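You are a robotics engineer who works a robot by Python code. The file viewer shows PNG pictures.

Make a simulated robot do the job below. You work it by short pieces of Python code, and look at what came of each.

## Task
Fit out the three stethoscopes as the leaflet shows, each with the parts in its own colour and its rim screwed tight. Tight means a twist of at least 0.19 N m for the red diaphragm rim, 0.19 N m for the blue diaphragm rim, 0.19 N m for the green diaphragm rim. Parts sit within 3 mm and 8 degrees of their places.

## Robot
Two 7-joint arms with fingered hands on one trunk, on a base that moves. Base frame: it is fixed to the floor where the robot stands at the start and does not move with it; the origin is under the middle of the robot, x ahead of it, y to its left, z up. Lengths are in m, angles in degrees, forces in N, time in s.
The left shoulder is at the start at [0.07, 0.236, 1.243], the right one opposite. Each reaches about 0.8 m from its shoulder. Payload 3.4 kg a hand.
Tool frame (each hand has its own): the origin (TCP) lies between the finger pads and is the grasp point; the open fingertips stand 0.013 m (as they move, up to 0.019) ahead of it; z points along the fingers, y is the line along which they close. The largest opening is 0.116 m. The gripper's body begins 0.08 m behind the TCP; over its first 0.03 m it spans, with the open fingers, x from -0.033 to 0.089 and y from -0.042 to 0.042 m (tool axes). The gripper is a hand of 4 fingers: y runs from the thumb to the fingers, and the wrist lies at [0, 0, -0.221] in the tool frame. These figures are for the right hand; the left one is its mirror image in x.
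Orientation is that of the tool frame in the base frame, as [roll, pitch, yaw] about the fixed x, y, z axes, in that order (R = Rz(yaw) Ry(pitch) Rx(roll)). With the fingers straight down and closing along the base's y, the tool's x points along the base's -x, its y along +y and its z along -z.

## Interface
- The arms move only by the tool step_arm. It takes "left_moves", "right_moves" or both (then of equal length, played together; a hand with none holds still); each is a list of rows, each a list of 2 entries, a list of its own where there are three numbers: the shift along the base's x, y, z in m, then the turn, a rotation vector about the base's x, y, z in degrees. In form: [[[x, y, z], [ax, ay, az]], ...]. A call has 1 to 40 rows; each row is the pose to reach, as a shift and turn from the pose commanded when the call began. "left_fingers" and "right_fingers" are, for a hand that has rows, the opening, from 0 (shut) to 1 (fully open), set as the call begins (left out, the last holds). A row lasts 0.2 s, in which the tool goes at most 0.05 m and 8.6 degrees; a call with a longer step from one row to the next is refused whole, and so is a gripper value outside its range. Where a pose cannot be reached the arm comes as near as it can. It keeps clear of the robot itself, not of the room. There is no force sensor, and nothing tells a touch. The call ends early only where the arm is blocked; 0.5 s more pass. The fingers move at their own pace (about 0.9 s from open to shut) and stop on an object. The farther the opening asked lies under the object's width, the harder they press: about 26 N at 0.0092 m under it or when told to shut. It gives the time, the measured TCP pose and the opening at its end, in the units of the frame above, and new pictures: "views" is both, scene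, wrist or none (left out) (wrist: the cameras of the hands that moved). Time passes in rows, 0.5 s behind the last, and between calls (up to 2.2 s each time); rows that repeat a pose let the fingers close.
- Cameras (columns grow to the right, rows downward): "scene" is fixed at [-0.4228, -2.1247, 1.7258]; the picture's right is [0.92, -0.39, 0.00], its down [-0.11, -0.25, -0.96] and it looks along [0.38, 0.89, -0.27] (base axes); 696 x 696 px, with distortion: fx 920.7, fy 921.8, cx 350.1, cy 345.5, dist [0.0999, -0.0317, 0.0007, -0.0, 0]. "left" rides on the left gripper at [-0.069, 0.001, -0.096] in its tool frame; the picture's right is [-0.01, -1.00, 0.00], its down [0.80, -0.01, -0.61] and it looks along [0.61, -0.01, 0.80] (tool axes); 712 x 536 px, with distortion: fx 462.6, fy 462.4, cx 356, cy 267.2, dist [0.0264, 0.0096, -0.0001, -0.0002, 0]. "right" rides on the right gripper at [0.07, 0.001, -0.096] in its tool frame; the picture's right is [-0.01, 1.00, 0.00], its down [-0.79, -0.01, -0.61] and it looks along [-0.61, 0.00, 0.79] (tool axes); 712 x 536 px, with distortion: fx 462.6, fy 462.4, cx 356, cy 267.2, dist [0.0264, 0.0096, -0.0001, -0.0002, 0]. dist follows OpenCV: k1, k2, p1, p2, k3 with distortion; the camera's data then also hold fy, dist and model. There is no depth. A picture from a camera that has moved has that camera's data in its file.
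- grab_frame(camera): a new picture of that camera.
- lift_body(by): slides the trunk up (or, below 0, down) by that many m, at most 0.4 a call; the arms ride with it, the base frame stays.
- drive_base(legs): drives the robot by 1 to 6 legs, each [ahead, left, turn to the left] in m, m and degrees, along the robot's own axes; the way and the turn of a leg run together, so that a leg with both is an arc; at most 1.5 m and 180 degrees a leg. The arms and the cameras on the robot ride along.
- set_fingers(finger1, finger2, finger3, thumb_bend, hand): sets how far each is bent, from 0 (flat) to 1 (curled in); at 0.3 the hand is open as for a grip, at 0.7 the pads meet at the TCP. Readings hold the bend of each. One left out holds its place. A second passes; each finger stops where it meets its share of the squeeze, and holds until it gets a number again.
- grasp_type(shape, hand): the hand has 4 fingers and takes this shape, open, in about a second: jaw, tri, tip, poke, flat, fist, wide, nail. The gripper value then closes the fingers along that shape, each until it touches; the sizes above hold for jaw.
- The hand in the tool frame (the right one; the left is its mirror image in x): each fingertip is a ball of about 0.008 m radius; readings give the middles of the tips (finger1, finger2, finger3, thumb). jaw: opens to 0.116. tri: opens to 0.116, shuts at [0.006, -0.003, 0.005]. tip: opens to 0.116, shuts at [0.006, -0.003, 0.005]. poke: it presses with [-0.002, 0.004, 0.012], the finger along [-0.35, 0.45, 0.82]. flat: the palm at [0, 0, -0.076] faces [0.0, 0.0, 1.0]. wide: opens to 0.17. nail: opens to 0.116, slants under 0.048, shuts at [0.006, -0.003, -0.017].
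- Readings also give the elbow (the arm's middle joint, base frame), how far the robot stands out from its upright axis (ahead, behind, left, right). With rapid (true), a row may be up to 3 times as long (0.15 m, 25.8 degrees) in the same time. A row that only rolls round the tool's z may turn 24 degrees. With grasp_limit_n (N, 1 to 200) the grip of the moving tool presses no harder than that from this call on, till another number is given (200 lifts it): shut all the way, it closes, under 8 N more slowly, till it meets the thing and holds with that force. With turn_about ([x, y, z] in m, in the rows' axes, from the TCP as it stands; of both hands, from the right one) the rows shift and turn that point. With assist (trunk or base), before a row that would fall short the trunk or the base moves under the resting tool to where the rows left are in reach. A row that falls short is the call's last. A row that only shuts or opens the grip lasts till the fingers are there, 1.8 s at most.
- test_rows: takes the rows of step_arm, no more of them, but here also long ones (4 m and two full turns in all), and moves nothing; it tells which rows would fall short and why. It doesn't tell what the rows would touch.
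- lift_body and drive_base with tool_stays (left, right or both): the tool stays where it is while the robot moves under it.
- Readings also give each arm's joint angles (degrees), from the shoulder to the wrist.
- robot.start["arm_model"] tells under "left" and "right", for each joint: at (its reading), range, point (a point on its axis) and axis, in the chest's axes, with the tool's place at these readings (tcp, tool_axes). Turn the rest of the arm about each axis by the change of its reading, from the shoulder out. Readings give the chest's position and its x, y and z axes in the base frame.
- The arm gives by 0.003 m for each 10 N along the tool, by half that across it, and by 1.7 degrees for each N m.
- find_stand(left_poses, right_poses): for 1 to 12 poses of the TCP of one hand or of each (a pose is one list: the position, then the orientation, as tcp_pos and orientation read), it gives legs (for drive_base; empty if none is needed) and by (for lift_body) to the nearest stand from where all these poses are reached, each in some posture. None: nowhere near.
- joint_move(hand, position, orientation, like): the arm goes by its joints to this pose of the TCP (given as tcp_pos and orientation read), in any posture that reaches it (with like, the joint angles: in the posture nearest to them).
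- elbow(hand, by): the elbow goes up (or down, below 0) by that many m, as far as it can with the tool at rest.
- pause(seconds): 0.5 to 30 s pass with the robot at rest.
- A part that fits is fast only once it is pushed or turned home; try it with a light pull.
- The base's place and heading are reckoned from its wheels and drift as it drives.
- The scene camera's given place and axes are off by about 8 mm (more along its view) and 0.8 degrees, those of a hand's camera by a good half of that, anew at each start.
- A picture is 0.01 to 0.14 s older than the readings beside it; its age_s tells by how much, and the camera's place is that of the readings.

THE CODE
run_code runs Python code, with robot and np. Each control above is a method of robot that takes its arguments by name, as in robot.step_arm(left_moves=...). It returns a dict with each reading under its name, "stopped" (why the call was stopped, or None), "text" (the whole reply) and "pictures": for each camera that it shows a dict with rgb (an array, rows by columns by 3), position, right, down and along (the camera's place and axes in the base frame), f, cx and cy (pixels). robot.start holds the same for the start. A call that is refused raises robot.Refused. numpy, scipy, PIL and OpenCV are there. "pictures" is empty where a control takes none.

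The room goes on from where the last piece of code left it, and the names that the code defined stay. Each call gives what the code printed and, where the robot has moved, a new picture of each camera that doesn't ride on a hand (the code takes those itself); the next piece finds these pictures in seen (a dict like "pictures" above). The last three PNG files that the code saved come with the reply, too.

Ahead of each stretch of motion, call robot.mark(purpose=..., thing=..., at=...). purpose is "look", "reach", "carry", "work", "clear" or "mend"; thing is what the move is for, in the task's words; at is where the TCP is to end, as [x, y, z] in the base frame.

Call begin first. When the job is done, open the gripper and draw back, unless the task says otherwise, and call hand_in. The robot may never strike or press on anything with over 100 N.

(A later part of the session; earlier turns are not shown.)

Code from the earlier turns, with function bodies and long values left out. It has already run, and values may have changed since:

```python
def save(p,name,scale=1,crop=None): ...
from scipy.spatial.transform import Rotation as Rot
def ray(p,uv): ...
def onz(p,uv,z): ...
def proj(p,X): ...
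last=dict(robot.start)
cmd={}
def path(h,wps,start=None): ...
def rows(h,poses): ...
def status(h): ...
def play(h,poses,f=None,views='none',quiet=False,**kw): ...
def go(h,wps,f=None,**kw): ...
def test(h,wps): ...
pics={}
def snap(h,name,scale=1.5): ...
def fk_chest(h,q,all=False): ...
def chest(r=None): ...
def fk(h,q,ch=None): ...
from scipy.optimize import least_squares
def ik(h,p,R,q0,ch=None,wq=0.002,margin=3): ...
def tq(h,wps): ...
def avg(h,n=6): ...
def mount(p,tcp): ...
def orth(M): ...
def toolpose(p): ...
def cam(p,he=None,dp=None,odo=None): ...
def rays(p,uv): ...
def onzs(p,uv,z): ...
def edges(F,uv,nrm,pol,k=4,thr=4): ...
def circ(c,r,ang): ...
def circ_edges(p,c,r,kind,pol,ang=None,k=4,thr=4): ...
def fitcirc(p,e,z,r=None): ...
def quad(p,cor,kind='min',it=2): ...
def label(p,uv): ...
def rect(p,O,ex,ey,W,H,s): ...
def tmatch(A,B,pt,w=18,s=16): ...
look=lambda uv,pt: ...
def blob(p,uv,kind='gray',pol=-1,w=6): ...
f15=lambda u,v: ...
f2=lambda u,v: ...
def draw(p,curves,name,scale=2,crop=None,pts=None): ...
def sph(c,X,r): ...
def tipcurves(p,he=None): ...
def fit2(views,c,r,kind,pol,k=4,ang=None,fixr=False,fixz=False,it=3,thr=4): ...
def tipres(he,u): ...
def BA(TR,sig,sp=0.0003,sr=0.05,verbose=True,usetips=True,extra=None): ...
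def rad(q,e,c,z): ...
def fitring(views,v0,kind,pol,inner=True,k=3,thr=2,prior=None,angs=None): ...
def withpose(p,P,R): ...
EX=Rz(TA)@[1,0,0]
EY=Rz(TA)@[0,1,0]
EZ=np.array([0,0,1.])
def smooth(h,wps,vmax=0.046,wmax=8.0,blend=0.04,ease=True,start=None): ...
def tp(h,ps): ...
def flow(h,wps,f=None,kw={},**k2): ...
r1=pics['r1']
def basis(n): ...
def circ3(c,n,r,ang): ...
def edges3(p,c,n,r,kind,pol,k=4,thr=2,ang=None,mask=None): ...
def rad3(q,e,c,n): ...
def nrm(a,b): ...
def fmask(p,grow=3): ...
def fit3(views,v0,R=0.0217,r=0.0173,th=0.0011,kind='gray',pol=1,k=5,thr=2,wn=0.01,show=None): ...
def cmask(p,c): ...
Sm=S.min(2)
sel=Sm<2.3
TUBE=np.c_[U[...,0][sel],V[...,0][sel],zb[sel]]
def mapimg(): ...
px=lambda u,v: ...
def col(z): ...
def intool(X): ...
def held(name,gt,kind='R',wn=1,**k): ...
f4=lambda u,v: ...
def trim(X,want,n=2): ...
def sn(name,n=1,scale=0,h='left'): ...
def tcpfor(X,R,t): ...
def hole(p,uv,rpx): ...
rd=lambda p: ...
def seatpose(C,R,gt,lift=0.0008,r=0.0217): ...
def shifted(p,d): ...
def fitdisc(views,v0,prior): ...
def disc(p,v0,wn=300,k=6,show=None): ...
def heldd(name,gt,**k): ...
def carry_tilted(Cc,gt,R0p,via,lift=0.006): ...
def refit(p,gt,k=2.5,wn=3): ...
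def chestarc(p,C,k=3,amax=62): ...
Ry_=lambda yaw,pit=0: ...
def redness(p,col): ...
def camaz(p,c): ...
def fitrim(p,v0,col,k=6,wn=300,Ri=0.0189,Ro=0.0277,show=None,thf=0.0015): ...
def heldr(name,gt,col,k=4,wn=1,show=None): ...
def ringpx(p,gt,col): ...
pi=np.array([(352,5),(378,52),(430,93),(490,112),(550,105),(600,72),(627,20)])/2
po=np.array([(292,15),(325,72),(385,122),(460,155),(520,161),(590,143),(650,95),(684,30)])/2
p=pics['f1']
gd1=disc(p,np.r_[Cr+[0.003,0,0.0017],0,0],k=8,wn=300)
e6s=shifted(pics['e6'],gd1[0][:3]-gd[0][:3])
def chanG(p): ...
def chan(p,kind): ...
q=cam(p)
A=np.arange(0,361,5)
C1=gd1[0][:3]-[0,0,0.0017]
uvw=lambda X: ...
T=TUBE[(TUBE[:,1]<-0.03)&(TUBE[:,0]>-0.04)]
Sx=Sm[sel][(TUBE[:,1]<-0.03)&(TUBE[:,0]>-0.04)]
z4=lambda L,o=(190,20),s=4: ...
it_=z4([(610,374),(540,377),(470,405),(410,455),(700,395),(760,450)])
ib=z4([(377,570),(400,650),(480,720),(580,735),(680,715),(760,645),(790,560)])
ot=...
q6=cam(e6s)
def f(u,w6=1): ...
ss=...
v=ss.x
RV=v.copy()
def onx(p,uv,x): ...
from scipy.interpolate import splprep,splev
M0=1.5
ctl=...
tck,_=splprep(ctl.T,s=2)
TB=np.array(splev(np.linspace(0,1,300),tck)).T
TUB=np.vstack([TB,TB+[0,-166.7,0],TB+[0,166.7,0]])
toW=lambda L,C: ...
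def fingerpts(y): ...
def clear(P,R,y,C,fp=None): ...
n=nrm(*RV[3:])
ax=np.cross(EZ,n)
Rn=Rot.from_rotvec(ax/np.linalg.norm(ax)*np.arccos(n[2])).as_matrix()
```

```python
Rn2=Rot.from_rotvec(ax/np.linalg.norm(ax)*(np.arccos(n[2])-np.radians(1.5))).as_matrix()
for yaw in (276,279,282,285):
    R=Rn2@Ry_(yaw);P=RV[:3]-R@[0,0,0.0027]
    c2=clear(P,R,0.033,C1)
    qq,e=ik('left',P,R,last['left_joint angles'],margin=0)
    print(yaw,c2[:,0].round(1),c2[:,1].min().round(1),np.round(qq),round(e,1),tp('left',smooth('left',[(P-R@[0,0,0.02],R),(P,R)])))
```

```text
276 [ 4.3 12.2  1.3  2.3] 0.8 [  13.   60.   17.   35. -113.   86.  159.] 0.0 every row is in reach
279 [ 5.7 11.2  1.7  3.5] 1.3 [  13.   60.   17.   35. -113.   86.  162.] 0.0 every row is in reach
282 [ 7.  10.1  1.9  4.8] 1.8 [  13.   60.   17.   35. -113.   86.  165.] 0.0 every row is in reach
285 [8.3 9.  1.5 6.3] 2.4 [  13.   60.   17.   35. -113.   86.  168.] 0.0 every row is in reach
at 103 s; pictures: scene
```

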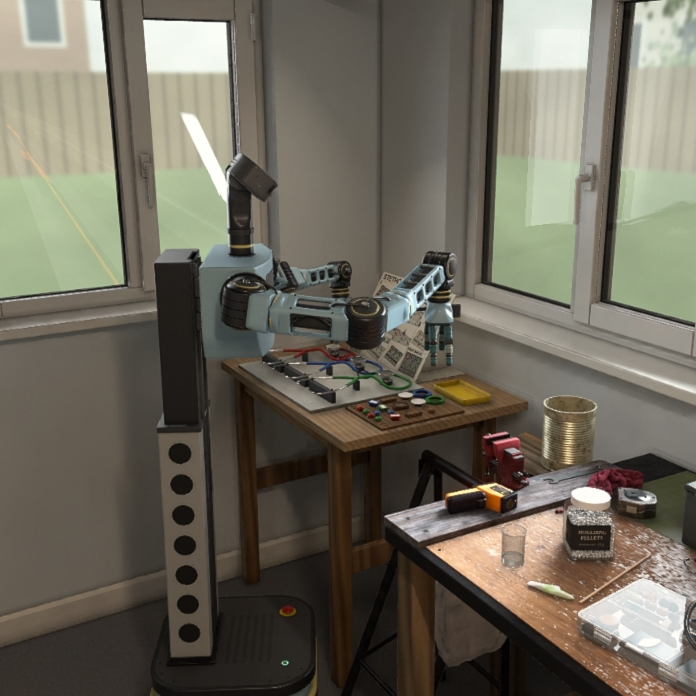

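```python
RG=Rn2@Ry_(283);P=RV[:3]-RG@[0,0,0.0027]
ps=smooth('left',[(P-RG@[0,0,0.03],RG),(P-RG@[0,0,0.012],RG)],vmax=0.02,wmax=6);ps.append(ps[-1])
r=play('left',ps,f=0.44);print(r['left_fingertips'])
def fitrim2(p,v0,ch='G',k=6,wn=0.01,show=None,near=True,thr=3):
    q=cam(p);v=np.array(v0,float);m=fmask(p)
    for it in range(5):
        n=nrm(*v[3:5]);a,b=basis(n);d=q['position']-v[:3];az=np.degrees(np.arctan2(d@b,d@a))
        ei=edges3(q,v[:3]-n*0.0015,n,0.019,ch,-1,k,thr,ang=az+180+np.arange(-90,91,3.),mask=m)
        en=edges3(q,v[:3],n,0.019,ch,-1,k,thr,ang=az+np.arange(-80,81,3.),mask=m) if near else np.zeros((0,2))
        eo=edges3(q,v[:3],n,0.0275,ch,1,k,thr,ang=az+180+np.arange(-75,76,2.),mask=m)
        eb=edges3(q,v[:3]-n*0.009,n,0.0279,ch,1,k,thr,ang=az+np.arange(-45,46,2.),mask=m)
        R_=lambda e,c,n,r:(rad3(q,e,c,n)-r)*1000 if len(e) else np.zeros(0)
        def f(u):
            n=nrm(*u[3:5]);return np.r_[R_(ei,u[:3]-n*0.0015,n,0.019),R_(en,u[:3],n,0.019),R_(eo,u[:3],n,0.0275),0.5*R_(eb,u[:3]-n*0.009,n,0.0279),(u[3:5]-v0[3:5])*wn]
        s=least_squares(f,v,loss='soft_l1',f_scale=0.15,x_scale=[1e-3]*3+[.05,.05]);v=s.x;k=max(2.5,k*.7)
    n=nrm(*v[3:5])
    if show:
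        uv=proj(q,v[:3])[0].astype(int)
        draw(p,[proj(q,circ3(v[:3],n,0.019,A)),proj(q,circ3(v[:3],n,0.0275,A)),proj(q,circ3(v[:3]-n*0.009,n,0.0279,A))]+tipcurves(p),show,3,(max(0,uv[0]-200),max(0,uv[1]-150),uv[0]+200,uv[1]+160))
    return v,np.round([np.median(np.abs(s.fun)),len(ei),len(en),len(eo),len(eb)],3)
p=sn('f2',n=2);g=fitrim2(p,RV,k=9,near=False,show='c1.png');print(g,intool(g[0]),RG.T@nrm(*g[0][3:]))
```

```text
left t=104.6 pos [0.6915 0.5846 0.8644] rpy [179.5, 18.9, 110.2] err mm [-2.   1.1  1.1] deg [-0.21  0.1   0.06] w 0.051 q [8.8, 61.2, 20.0, 37.7, -111.3, 87.4, 166.5] elb [0.4219, 0.4752, 1.1283] stopped None
[[-0.0196, 0.0328, 0.0047], [0.0184, 0.033, 0.0054], [0.0188, -0.034, 0.0059], [-0.019, -0.0338, 0.0042]]
(array([ 0.6948,  0.5785,  0.8491, -0.0692,  0.3776]), array([ 0.127, 47.   ,  0.   , 75.   , 41.   ])) [-0.0003 -0.0007  0.0151] [ 0.0346  0.072  -0.9968]
at 105 s; pictures: scene, c1.png
```

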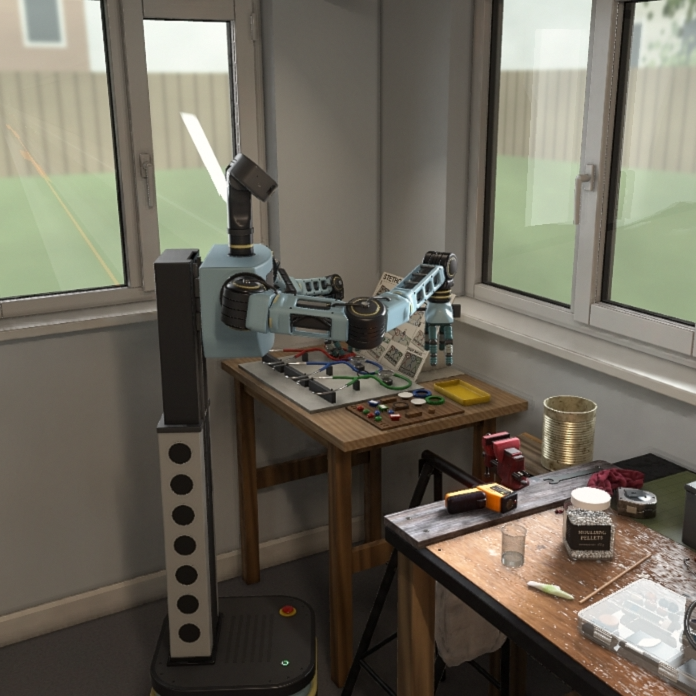

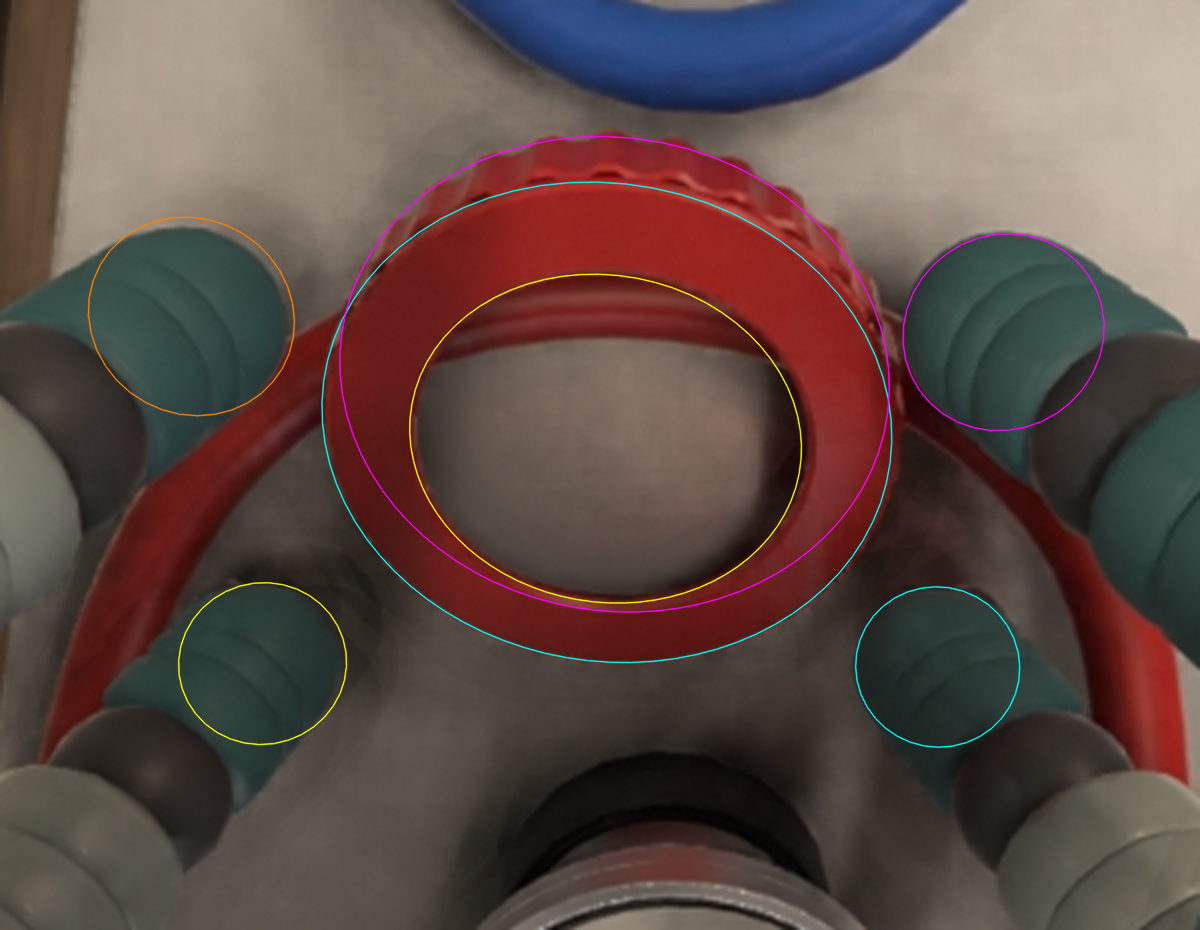

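```python
_chan3=chan
def chan(p,kind):
    if kind[0]=='-': return -_chan3(p,kind[1:])
    return _chan3(p,kind)
g=fitrim2(p,RV,ch='-r',k=7,near=False,show='c1.png');print(g,intool(g[0]),RG.T@nrm(*g[0][3:]))
```

```text
(array([ 0.6946,  0.5786,  0.8495, -0.0863,  0.3953]), array([ 0.108, 55.   ,  0.   , 76.   , 43.   ])) [-0.0003 -0.0009  0.0147] [ 0.0541  0.0624 -0.9966]
at 105 s; pictures: c1.png
```

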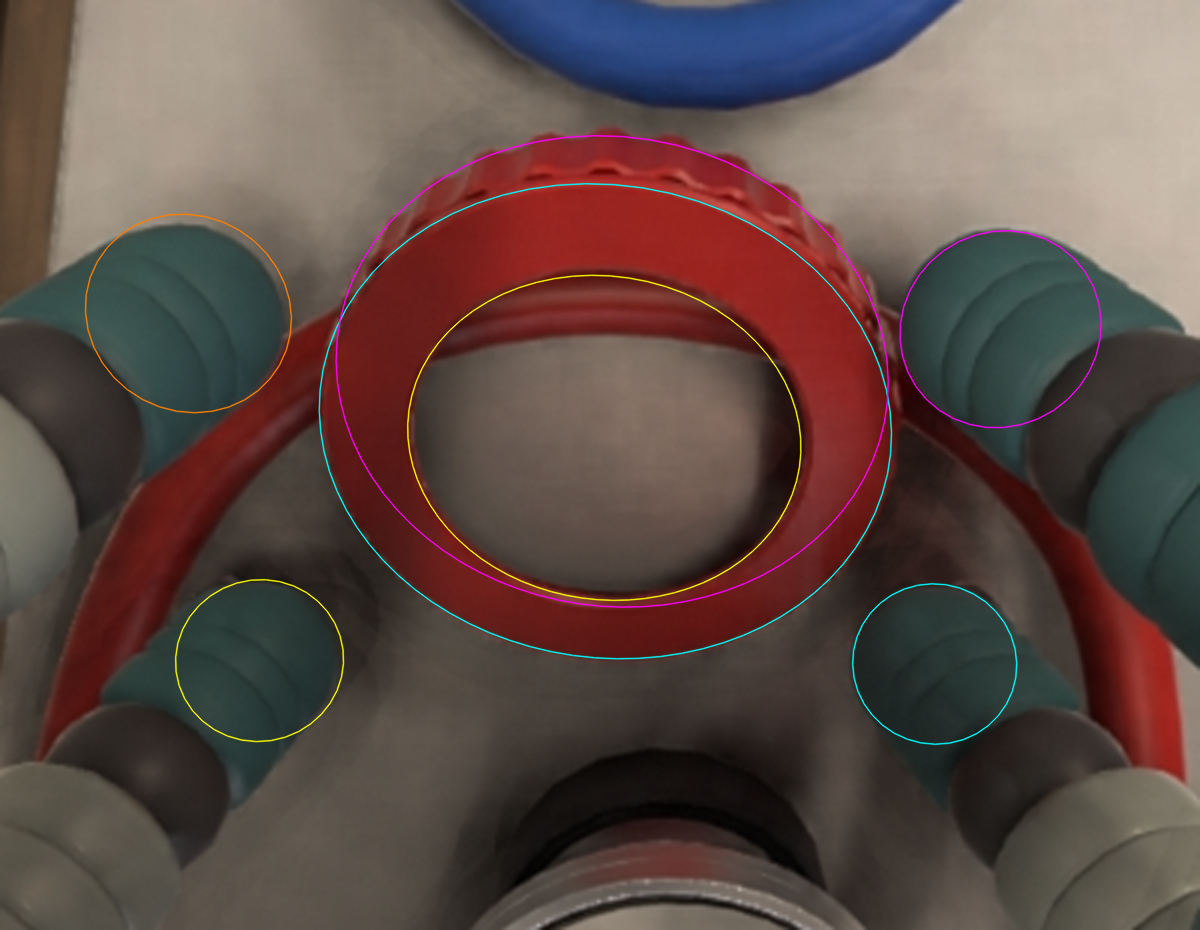

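```python
q=cam(p);uv=proj(q,g[0][:3])[0].astype(int);o=(uv[0]-200,uv[1]-150)
save(np.clip(p['rgb']*1.7,0,255).astype(np.uint8),'c1.png',6,(o[0]+95,o[1]+30,o[0]+315,o[1]+235));print(o)
```

```text
(np.int64(145), np.int64(78))
at 105 s; pictures: c1.png
```

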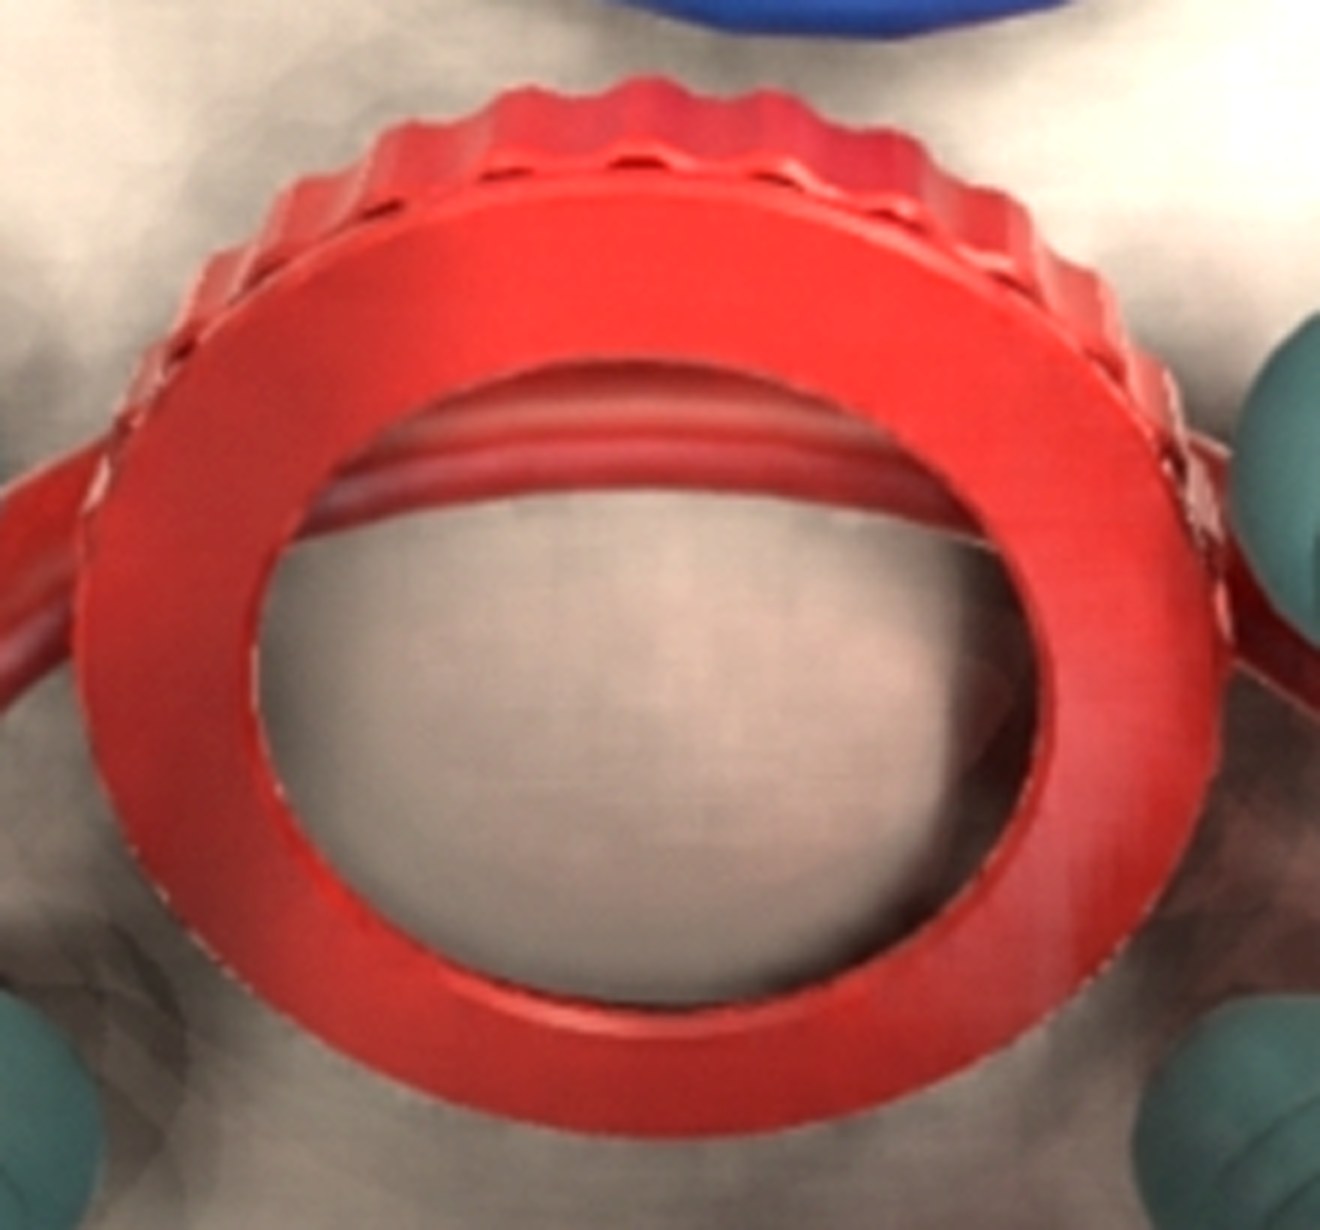

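```python
zz=lambda L:z4(L,(240,108),6)
it_=zz([(630,358),(500,378),(400,418),(320,490),(275,565),(780,380),(900,440),(990,530)]);ib=zz([(258,680),(290,810),(380,920),(520,988),(660,1003),(800,985),(930,920),(1010,820),(1042,700)])
ot=zz([(76,640),(100,770),(165,900),(290,1025),(450,1105),(660,1137),(870,1105),(1040,1020),(1150,905),(1210,770)])
def f(u):
    n=nrm(*u[3:5]);return np.r_[rad3(q,it_,u[:3],n)-0.019,np.maximum(rad3(q,ib,u[:3]-n*0.0015,n),rad3(q,ib,u[:3],n))-0.019,rad3(q,ot,u[:3]-n*0.0003,n)-0.0275]*1000
ss=least_squares(f,g[0],x_scale=[1e-3]*3+[.05,.05]);v=ss.x;n=nrm(*v[3:]);print(v,np.round(ss.fun,2),intool(v),RG.T@n)
draw(p,[proj(q,circ3(v[:3],n,0.019,A)),proj(q,circ3(v[:3],n,0.0275,A)),proj(q,circ3(v[:3]-n*0.009,n,0.0279,A))],'c1.png',6,(240,108,460,313),np.vstack([it_,ib,ot]))
```

```text
[ 0.6942  0.578   0.8503 -0.1074  0.3545] [-0.03 -0.02  0.23  0.13  0.03  0.    0.01  0.04 -0.08  0.26  0.54  0.27 -0.18  0.08  0.33  0.15  0.03 -0.15 -0.3  -0.18 -0.01 -0.02 -0.25 -0.23 -0.03 -0.02
 -0.07] [-0.0009 -0.0014  0.0141] [ 0.0272  0.0313 -0.9991]
at 105 s; pictures: c1.png
```

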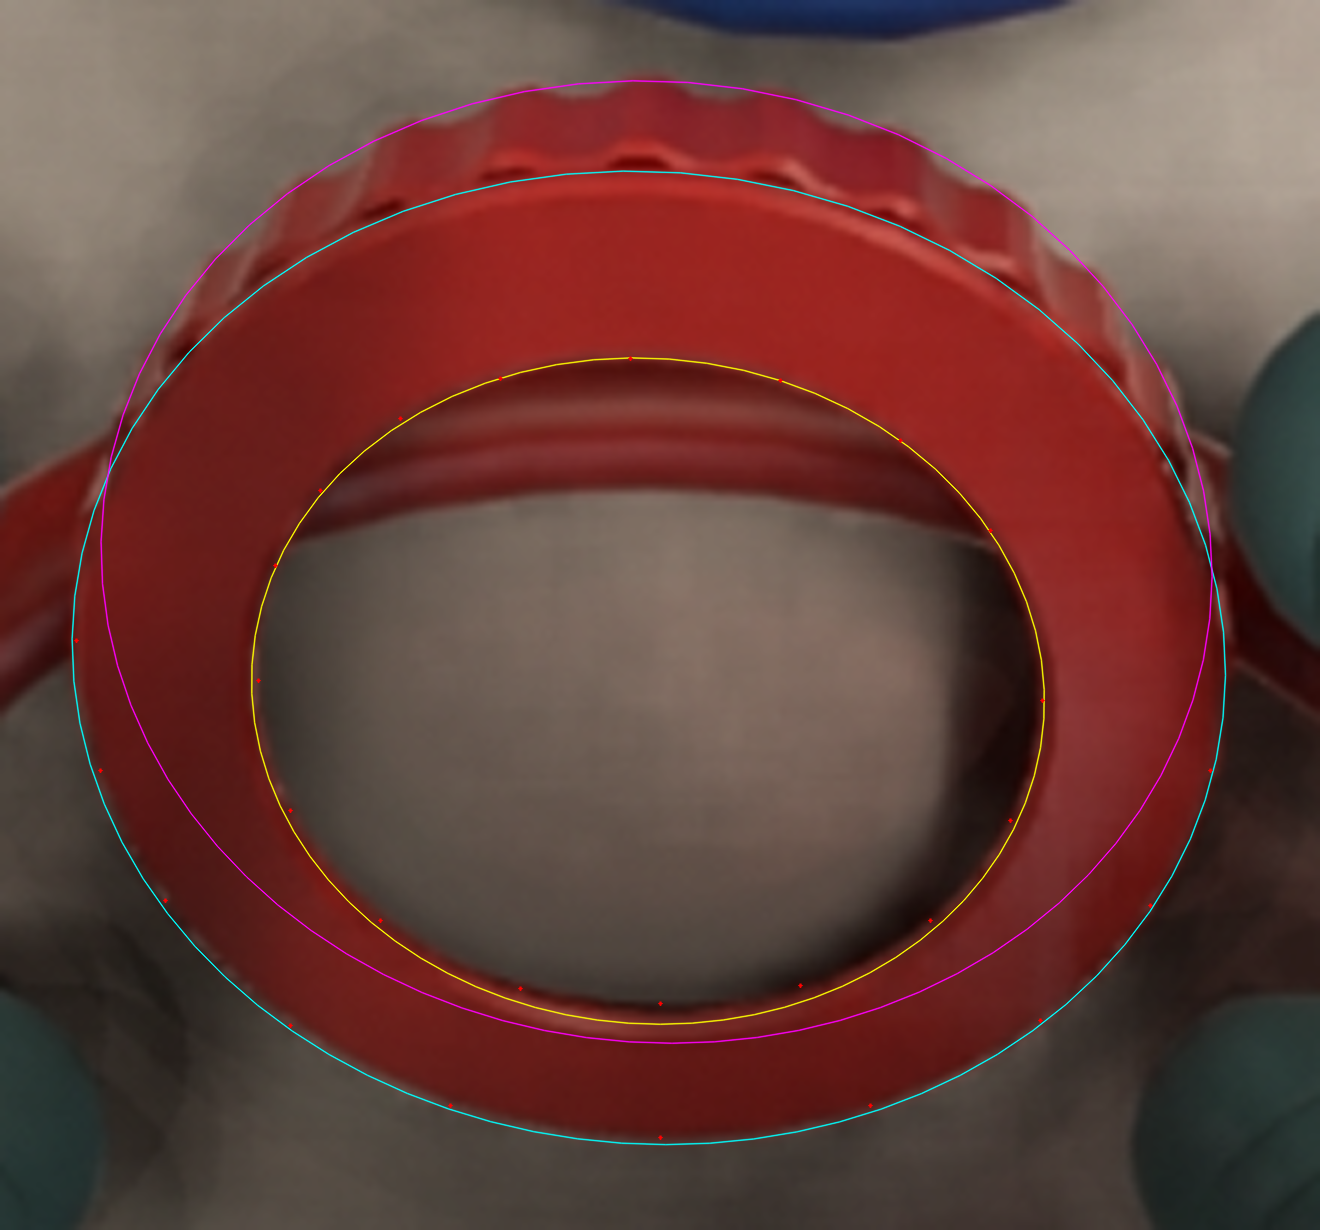

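```python
def align(R,nt,frac=1):
    # turn tool so that its -z comes to nt (given in tool axes)
    a=np.cross([0,0,-1.],nt);s=np.linalg.norm(a);return R@Rot.from_rotvec(a/s*np.arcsin(s)*frac).as_matrix()
RG2=align(RG,np.array([0.008,0.038,-0.999]))
c=v[:3]+RG@[0.0003,0.0002,0.0003];P=c-RG2@[0,0,0.0021]
print(clear(P,RG2,0.0335,C1).round(1))
r=play('left',[(P-RG2@[0,0,0.006],RG2),(P-RG2@[0,0,0.002],RG2),(P,RG2),(P,RG2)]);print(r['left_fingertips'])
p=sn('f3');g=fitrim2(p,v,ch='-r',k=5,near=False,wn=20,show='c1.png');print(g,intool(g[0]),RG2.T@nrm(*g[0][3:]))
```

```text
[[ 8.8 15.5 50.3]
 [ 9.2 13.8 56.9]
 [ 1.3  3.  20.2]
 [ 4.8  1.3 29.2]]
left t=105.6 pos [0.6922 0.5804 0.8535] rpy [-178.2, 19.2, 110.1] err mm [-1.9  1.5  1.6] deg [-0.1   0.26 -0.09] w 0.051 q [19.6, 60.8, 12.5, 28.2, -114.2, 87.6, 162.5] elb [0.4417, 0.4601, 1.1319] stopped None
[[-0.0196, 0.0328, 0.0047], [0.0184, 0.033, 0.0054], [0.0188, -0.034, 0.0059], [-0.019, -0.0338, 0.0042]]
(array([ 0.6945,  0.5782,  0.8506, -0.1073,  0.4203]), array([ 0.167, 61.   ,  0.   , 74.   , 46.   ])) [-0.0003  0.0001  0.0015] [ 0.0723  0.0137 -0.9973]
at 106 s; pictures: scene, c1.png
```

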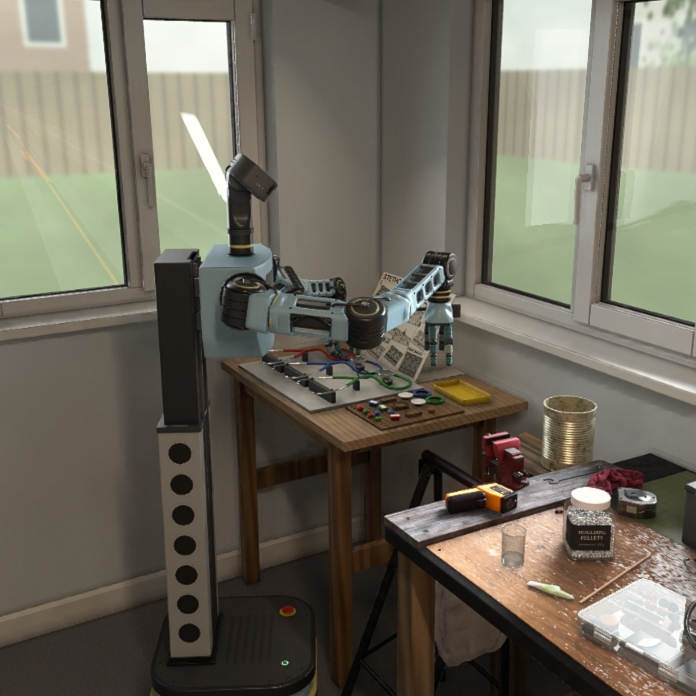

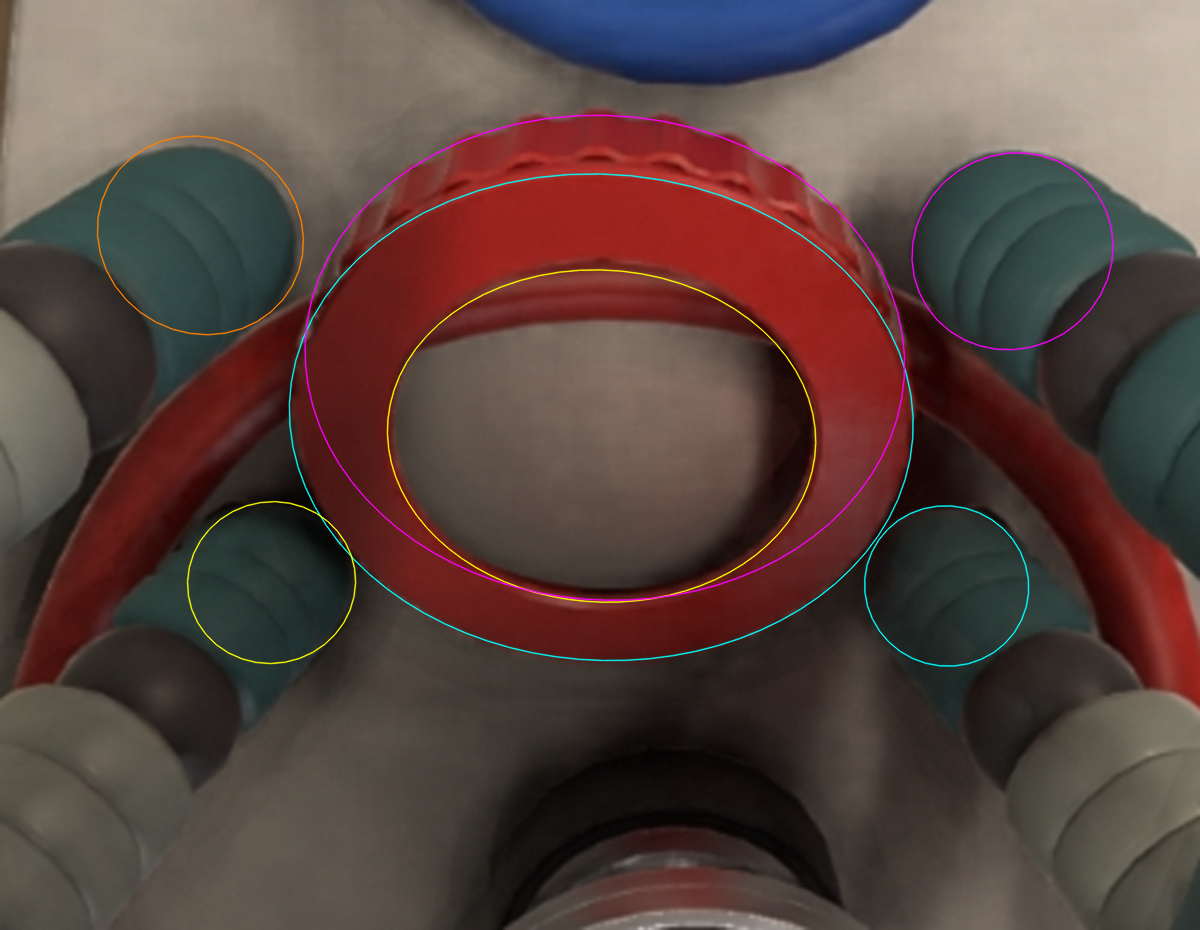

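```python
P=cmd['left'][0].copy()
r=play('left',[(P,RG2)],f=0.33,grasp_limit_n=6);print(r['left_fingertips'])
sn('f4')
robot.mark(purpose='carry',thing='red diaphragm rim',at=[0.668,0.634,0.878])
up=-RG2[:,2]*0.5+EZ*0.5
r=play('left',[(P+up*z,RG2) for z in (0.003,0.008,0.016,0.024)]);print(r['left_fingertips'])
def heldr(name,gt,ch='G',k=5,wn=1,show=None,near=True):
    p=sn(name);P,R=cmd['left'];n=R@gt[1];n=n/n[2]
    g=fitrim2(p,np.r_[P+R@gt[0],n[0],n[1]],ch,k=k,wn=wn,show=show,near=near);o=(intool(g[0]),R.T@nrm(*g[0][3:]))
    print(name,'t',last['time_s'],'in tool mm',np.round(o[0]*1e3,2),'n',np.round(o[1],3),g[1]);return o
gt=heldr('f5',(np.array([0,0,0.002]),np.array([0.03,0,-1.])),show='c1.png')
```

```text
left t=106.6 pos [0.6925 0.5804 0.8532] rpy [-178.2, 19.2, 110.0] err mm [-1.6  1.5  1.3] deg [-0.1   0.26 -0.19] w 0.0412 q [19.6, 60.8, 12.6, 28.3, -114.2, 87.5, 162.4] elb [0.4417, 0.4601, 1.1319] stopped None
[[-0.0192, 0.0289, 0.0052], [0.0194, 0.0291, 0.004], [0.0189, -0.0282, 0.0051], [-0.019, -0.0282, 0.0044]]
left t=108.8 pos [0.6893 0.5831 0.8769] rpy [-178.0, 19.2, 110.2] err mm [-3.8  0.4  1.7] deg [-0.16  0.43 -0.05] w 0.0412 q [13.8, 62.8, 16.0, 34.6, -111.5, 90.5, 165.8] elb [0.43, 0.4706, 1.136] stopped None
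[[-0.0197, 0.0293, 0.0037], [0.0194, 0.0291, 0.004], [0.0189, -0.0282, 0.0051], [-0.019, -0.0282, 0.0044]]
f5 t 108.8 in tool mm [-0.36  0.17  1.74] n [ 0.027 -0.001 -1.   ] [ 0.123 61.    50.    39.    44.   ]
at 109 s; pictures: scene, c1.png
```

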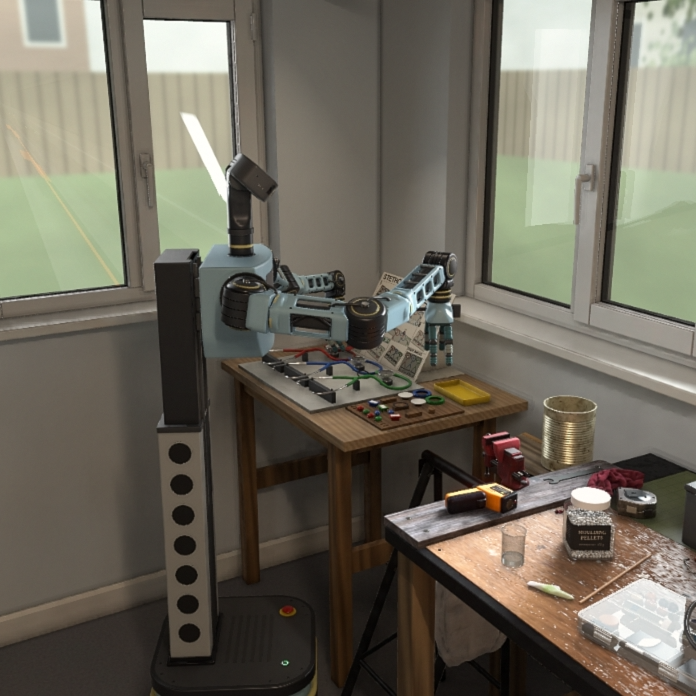

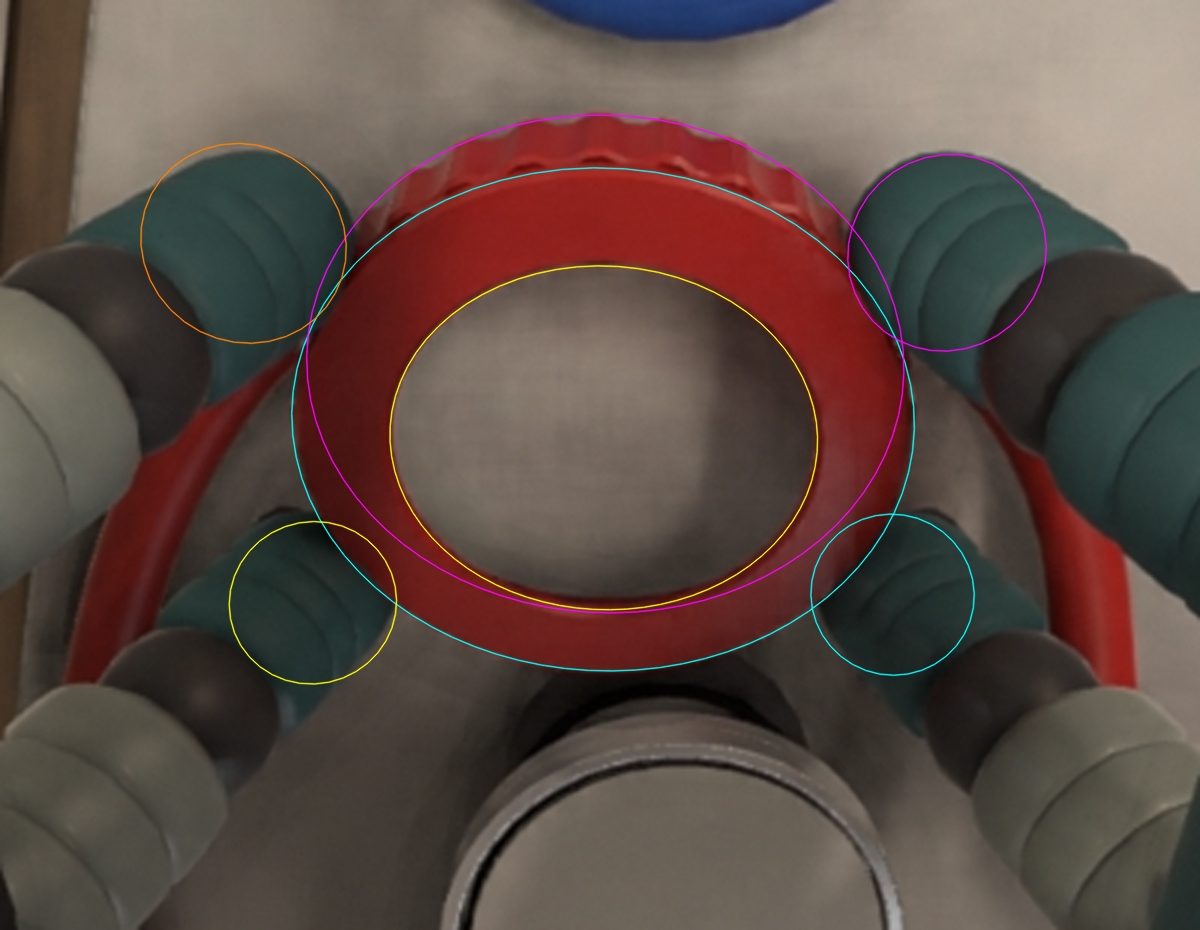

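```python
Y0=268;RS=Ry_(Y0)
Ph=np.array([0.6668,0.6336,0.8895])
ps=smooth('left',[((0.684,0.60,0.899),Rot.from_rotvec(Rot.from_matrix(RG2@RS.T).as_rotvec()*0.45).as_matrix()@RS),(Ph+[0.002,-0.006,0.006],RS),(Ph,RS)],vmax=0.016,wmax=5,blend=0.015);ps.append(ps[-1])
print(tp('left',ps));r=play('left',ps)
gt=heldr('f6',gt);p=pics['f6'];q=cam(p)
def discfar(p,C,k=6,span=45):
    q=cam(p);c=np.array(C,float)
    for it in range(3):
        az=camaz(p,c);e=circ_edges(q,c,0.02175,'G',-1,az+180+np.arange(-span,span+1,1.5),k,6)
        s=least_squares(lambda u:(rad(q,e,u,c[2])-0.02175)*1000,c[:2],loss='cauchy',f_scale=0.1,x_scale=1e-3);c[:2]=s.x;k=2.5
    return c,np.median(np.abs(s.fun)),len(e),e
o=discfar(p,[0.6666,0.6336,0.8672]);print(o[:3])
draw(p,[proj(q,circ(o[0],0.02175,A)),proj(q,circ(o[0]+[0,0,0.0013],0.0241,A))],'c1.png',5,(220,110,470,340),o[3])
```

```text
every row is in reach
left t=111.0 pos [0.6636 0.6338 0.8904] rpy [-179.6, 0.1, 95.3] err mm [-3.2  0.2  0.9] deg [-0.14  0.39  0.1 ] w 0.0398 q [-7.7, 65.7, 25.2, 52.8, -118.8, 88.1, 162.3] elb [0.3912, 0.4906, 1.1422] stopped None
f6 t 111.0 in tool mm [-2.89 -0.31 -0.31] n [ 0.083 -0.048 -0.995] [ 0.203 21.    26.    44.    37.   ]
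(array([0.6665, 0.6348, 0.8672]), np.float64(0.2414897740200296), 47)
at 111 s; pictures: scene, c1.png
```

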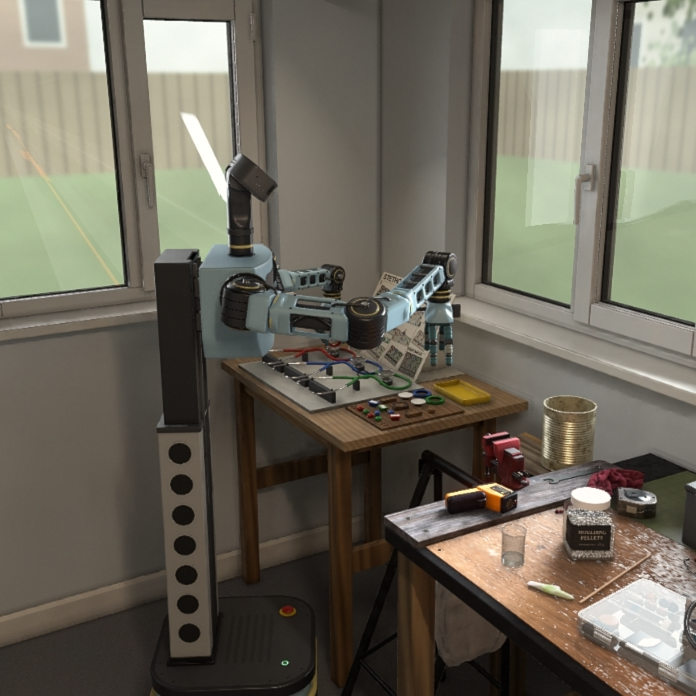

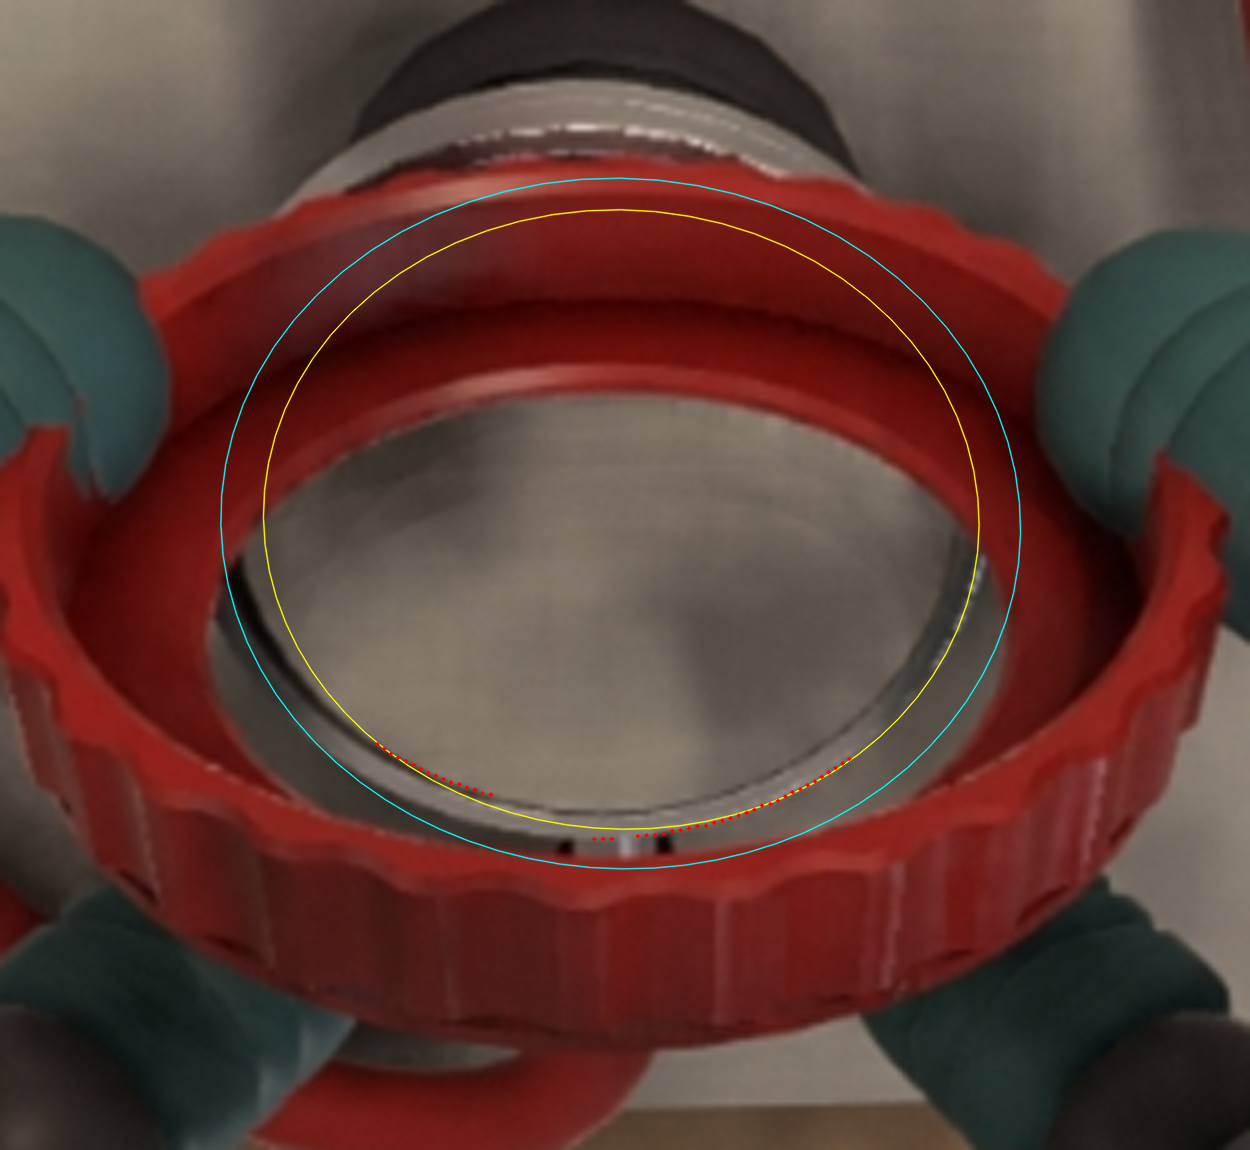

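```python
print(last['left_fingertips'],last['left_bend'])
p=sn('f7',n=2,scale=2)
S3=avg('scene',6);save(S3,'c2.png',10,(290,310,390,380))
```

```text
[[-0.0195, 0.0302, 0.0046], [0.0187, 0.0223, 0.0042], [0.0193, -0.0214, 0.0045], [-0.019, -0.0293, 0.0039]] [0.55, 0.6, 0.61, 0.55]
at 111 s; pictures: f7.png, c2.png
```

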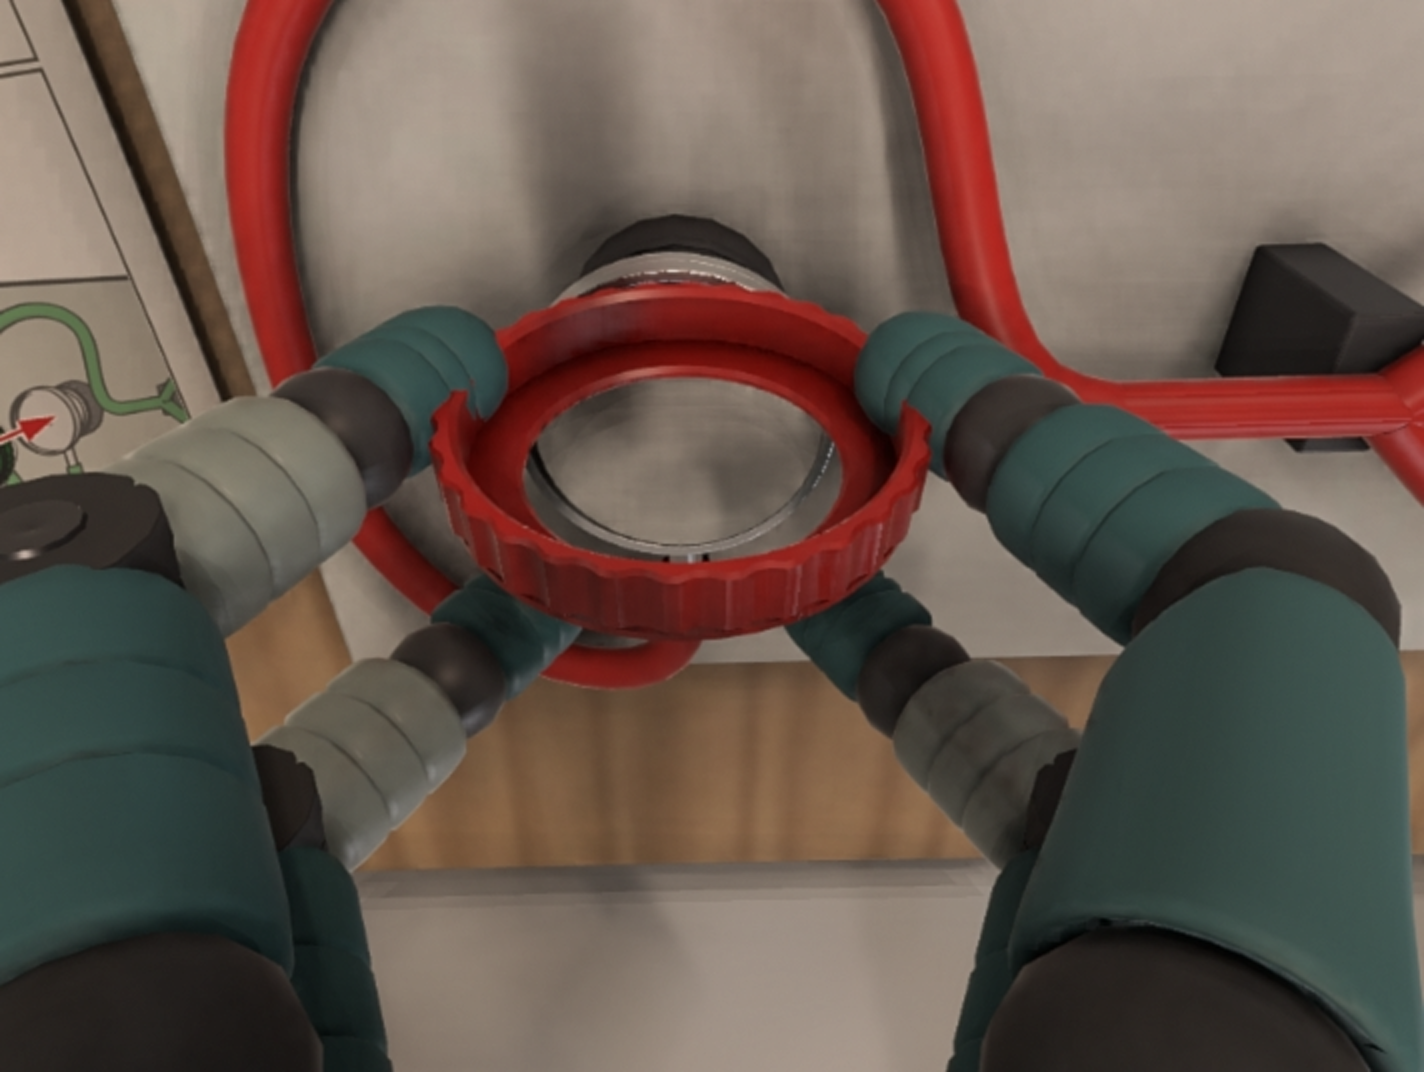

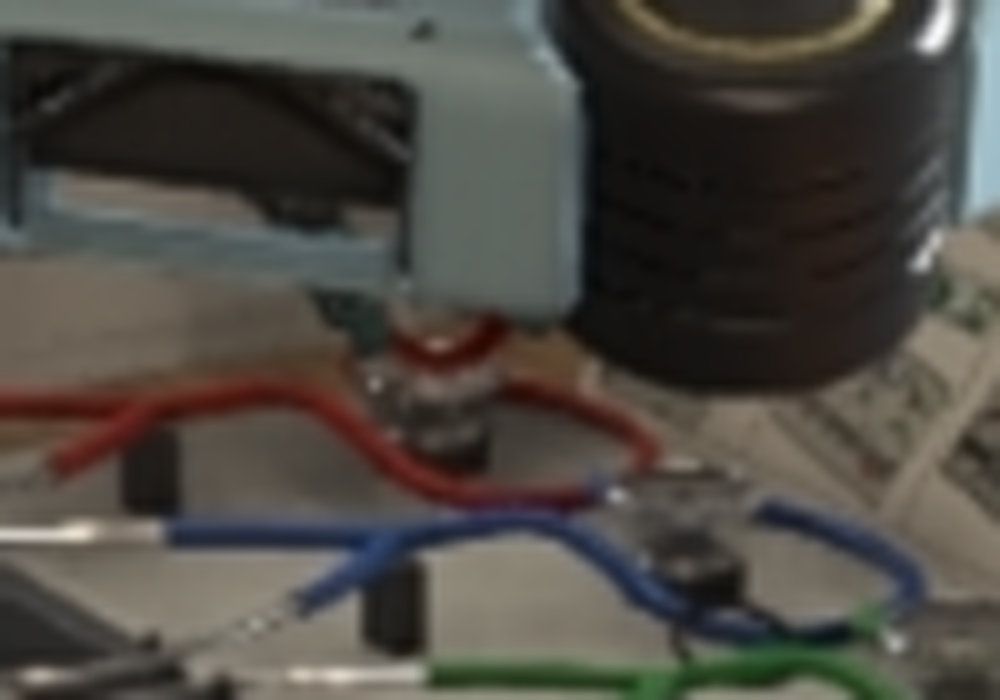

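```python
p=pics['f7'];save(np.clip(p['rgb']*1.8,0,255).astype(np.uint8),'c1.png',5,(190,125,490,335))
```

```text
at 111 s; pictures: c1.png
```

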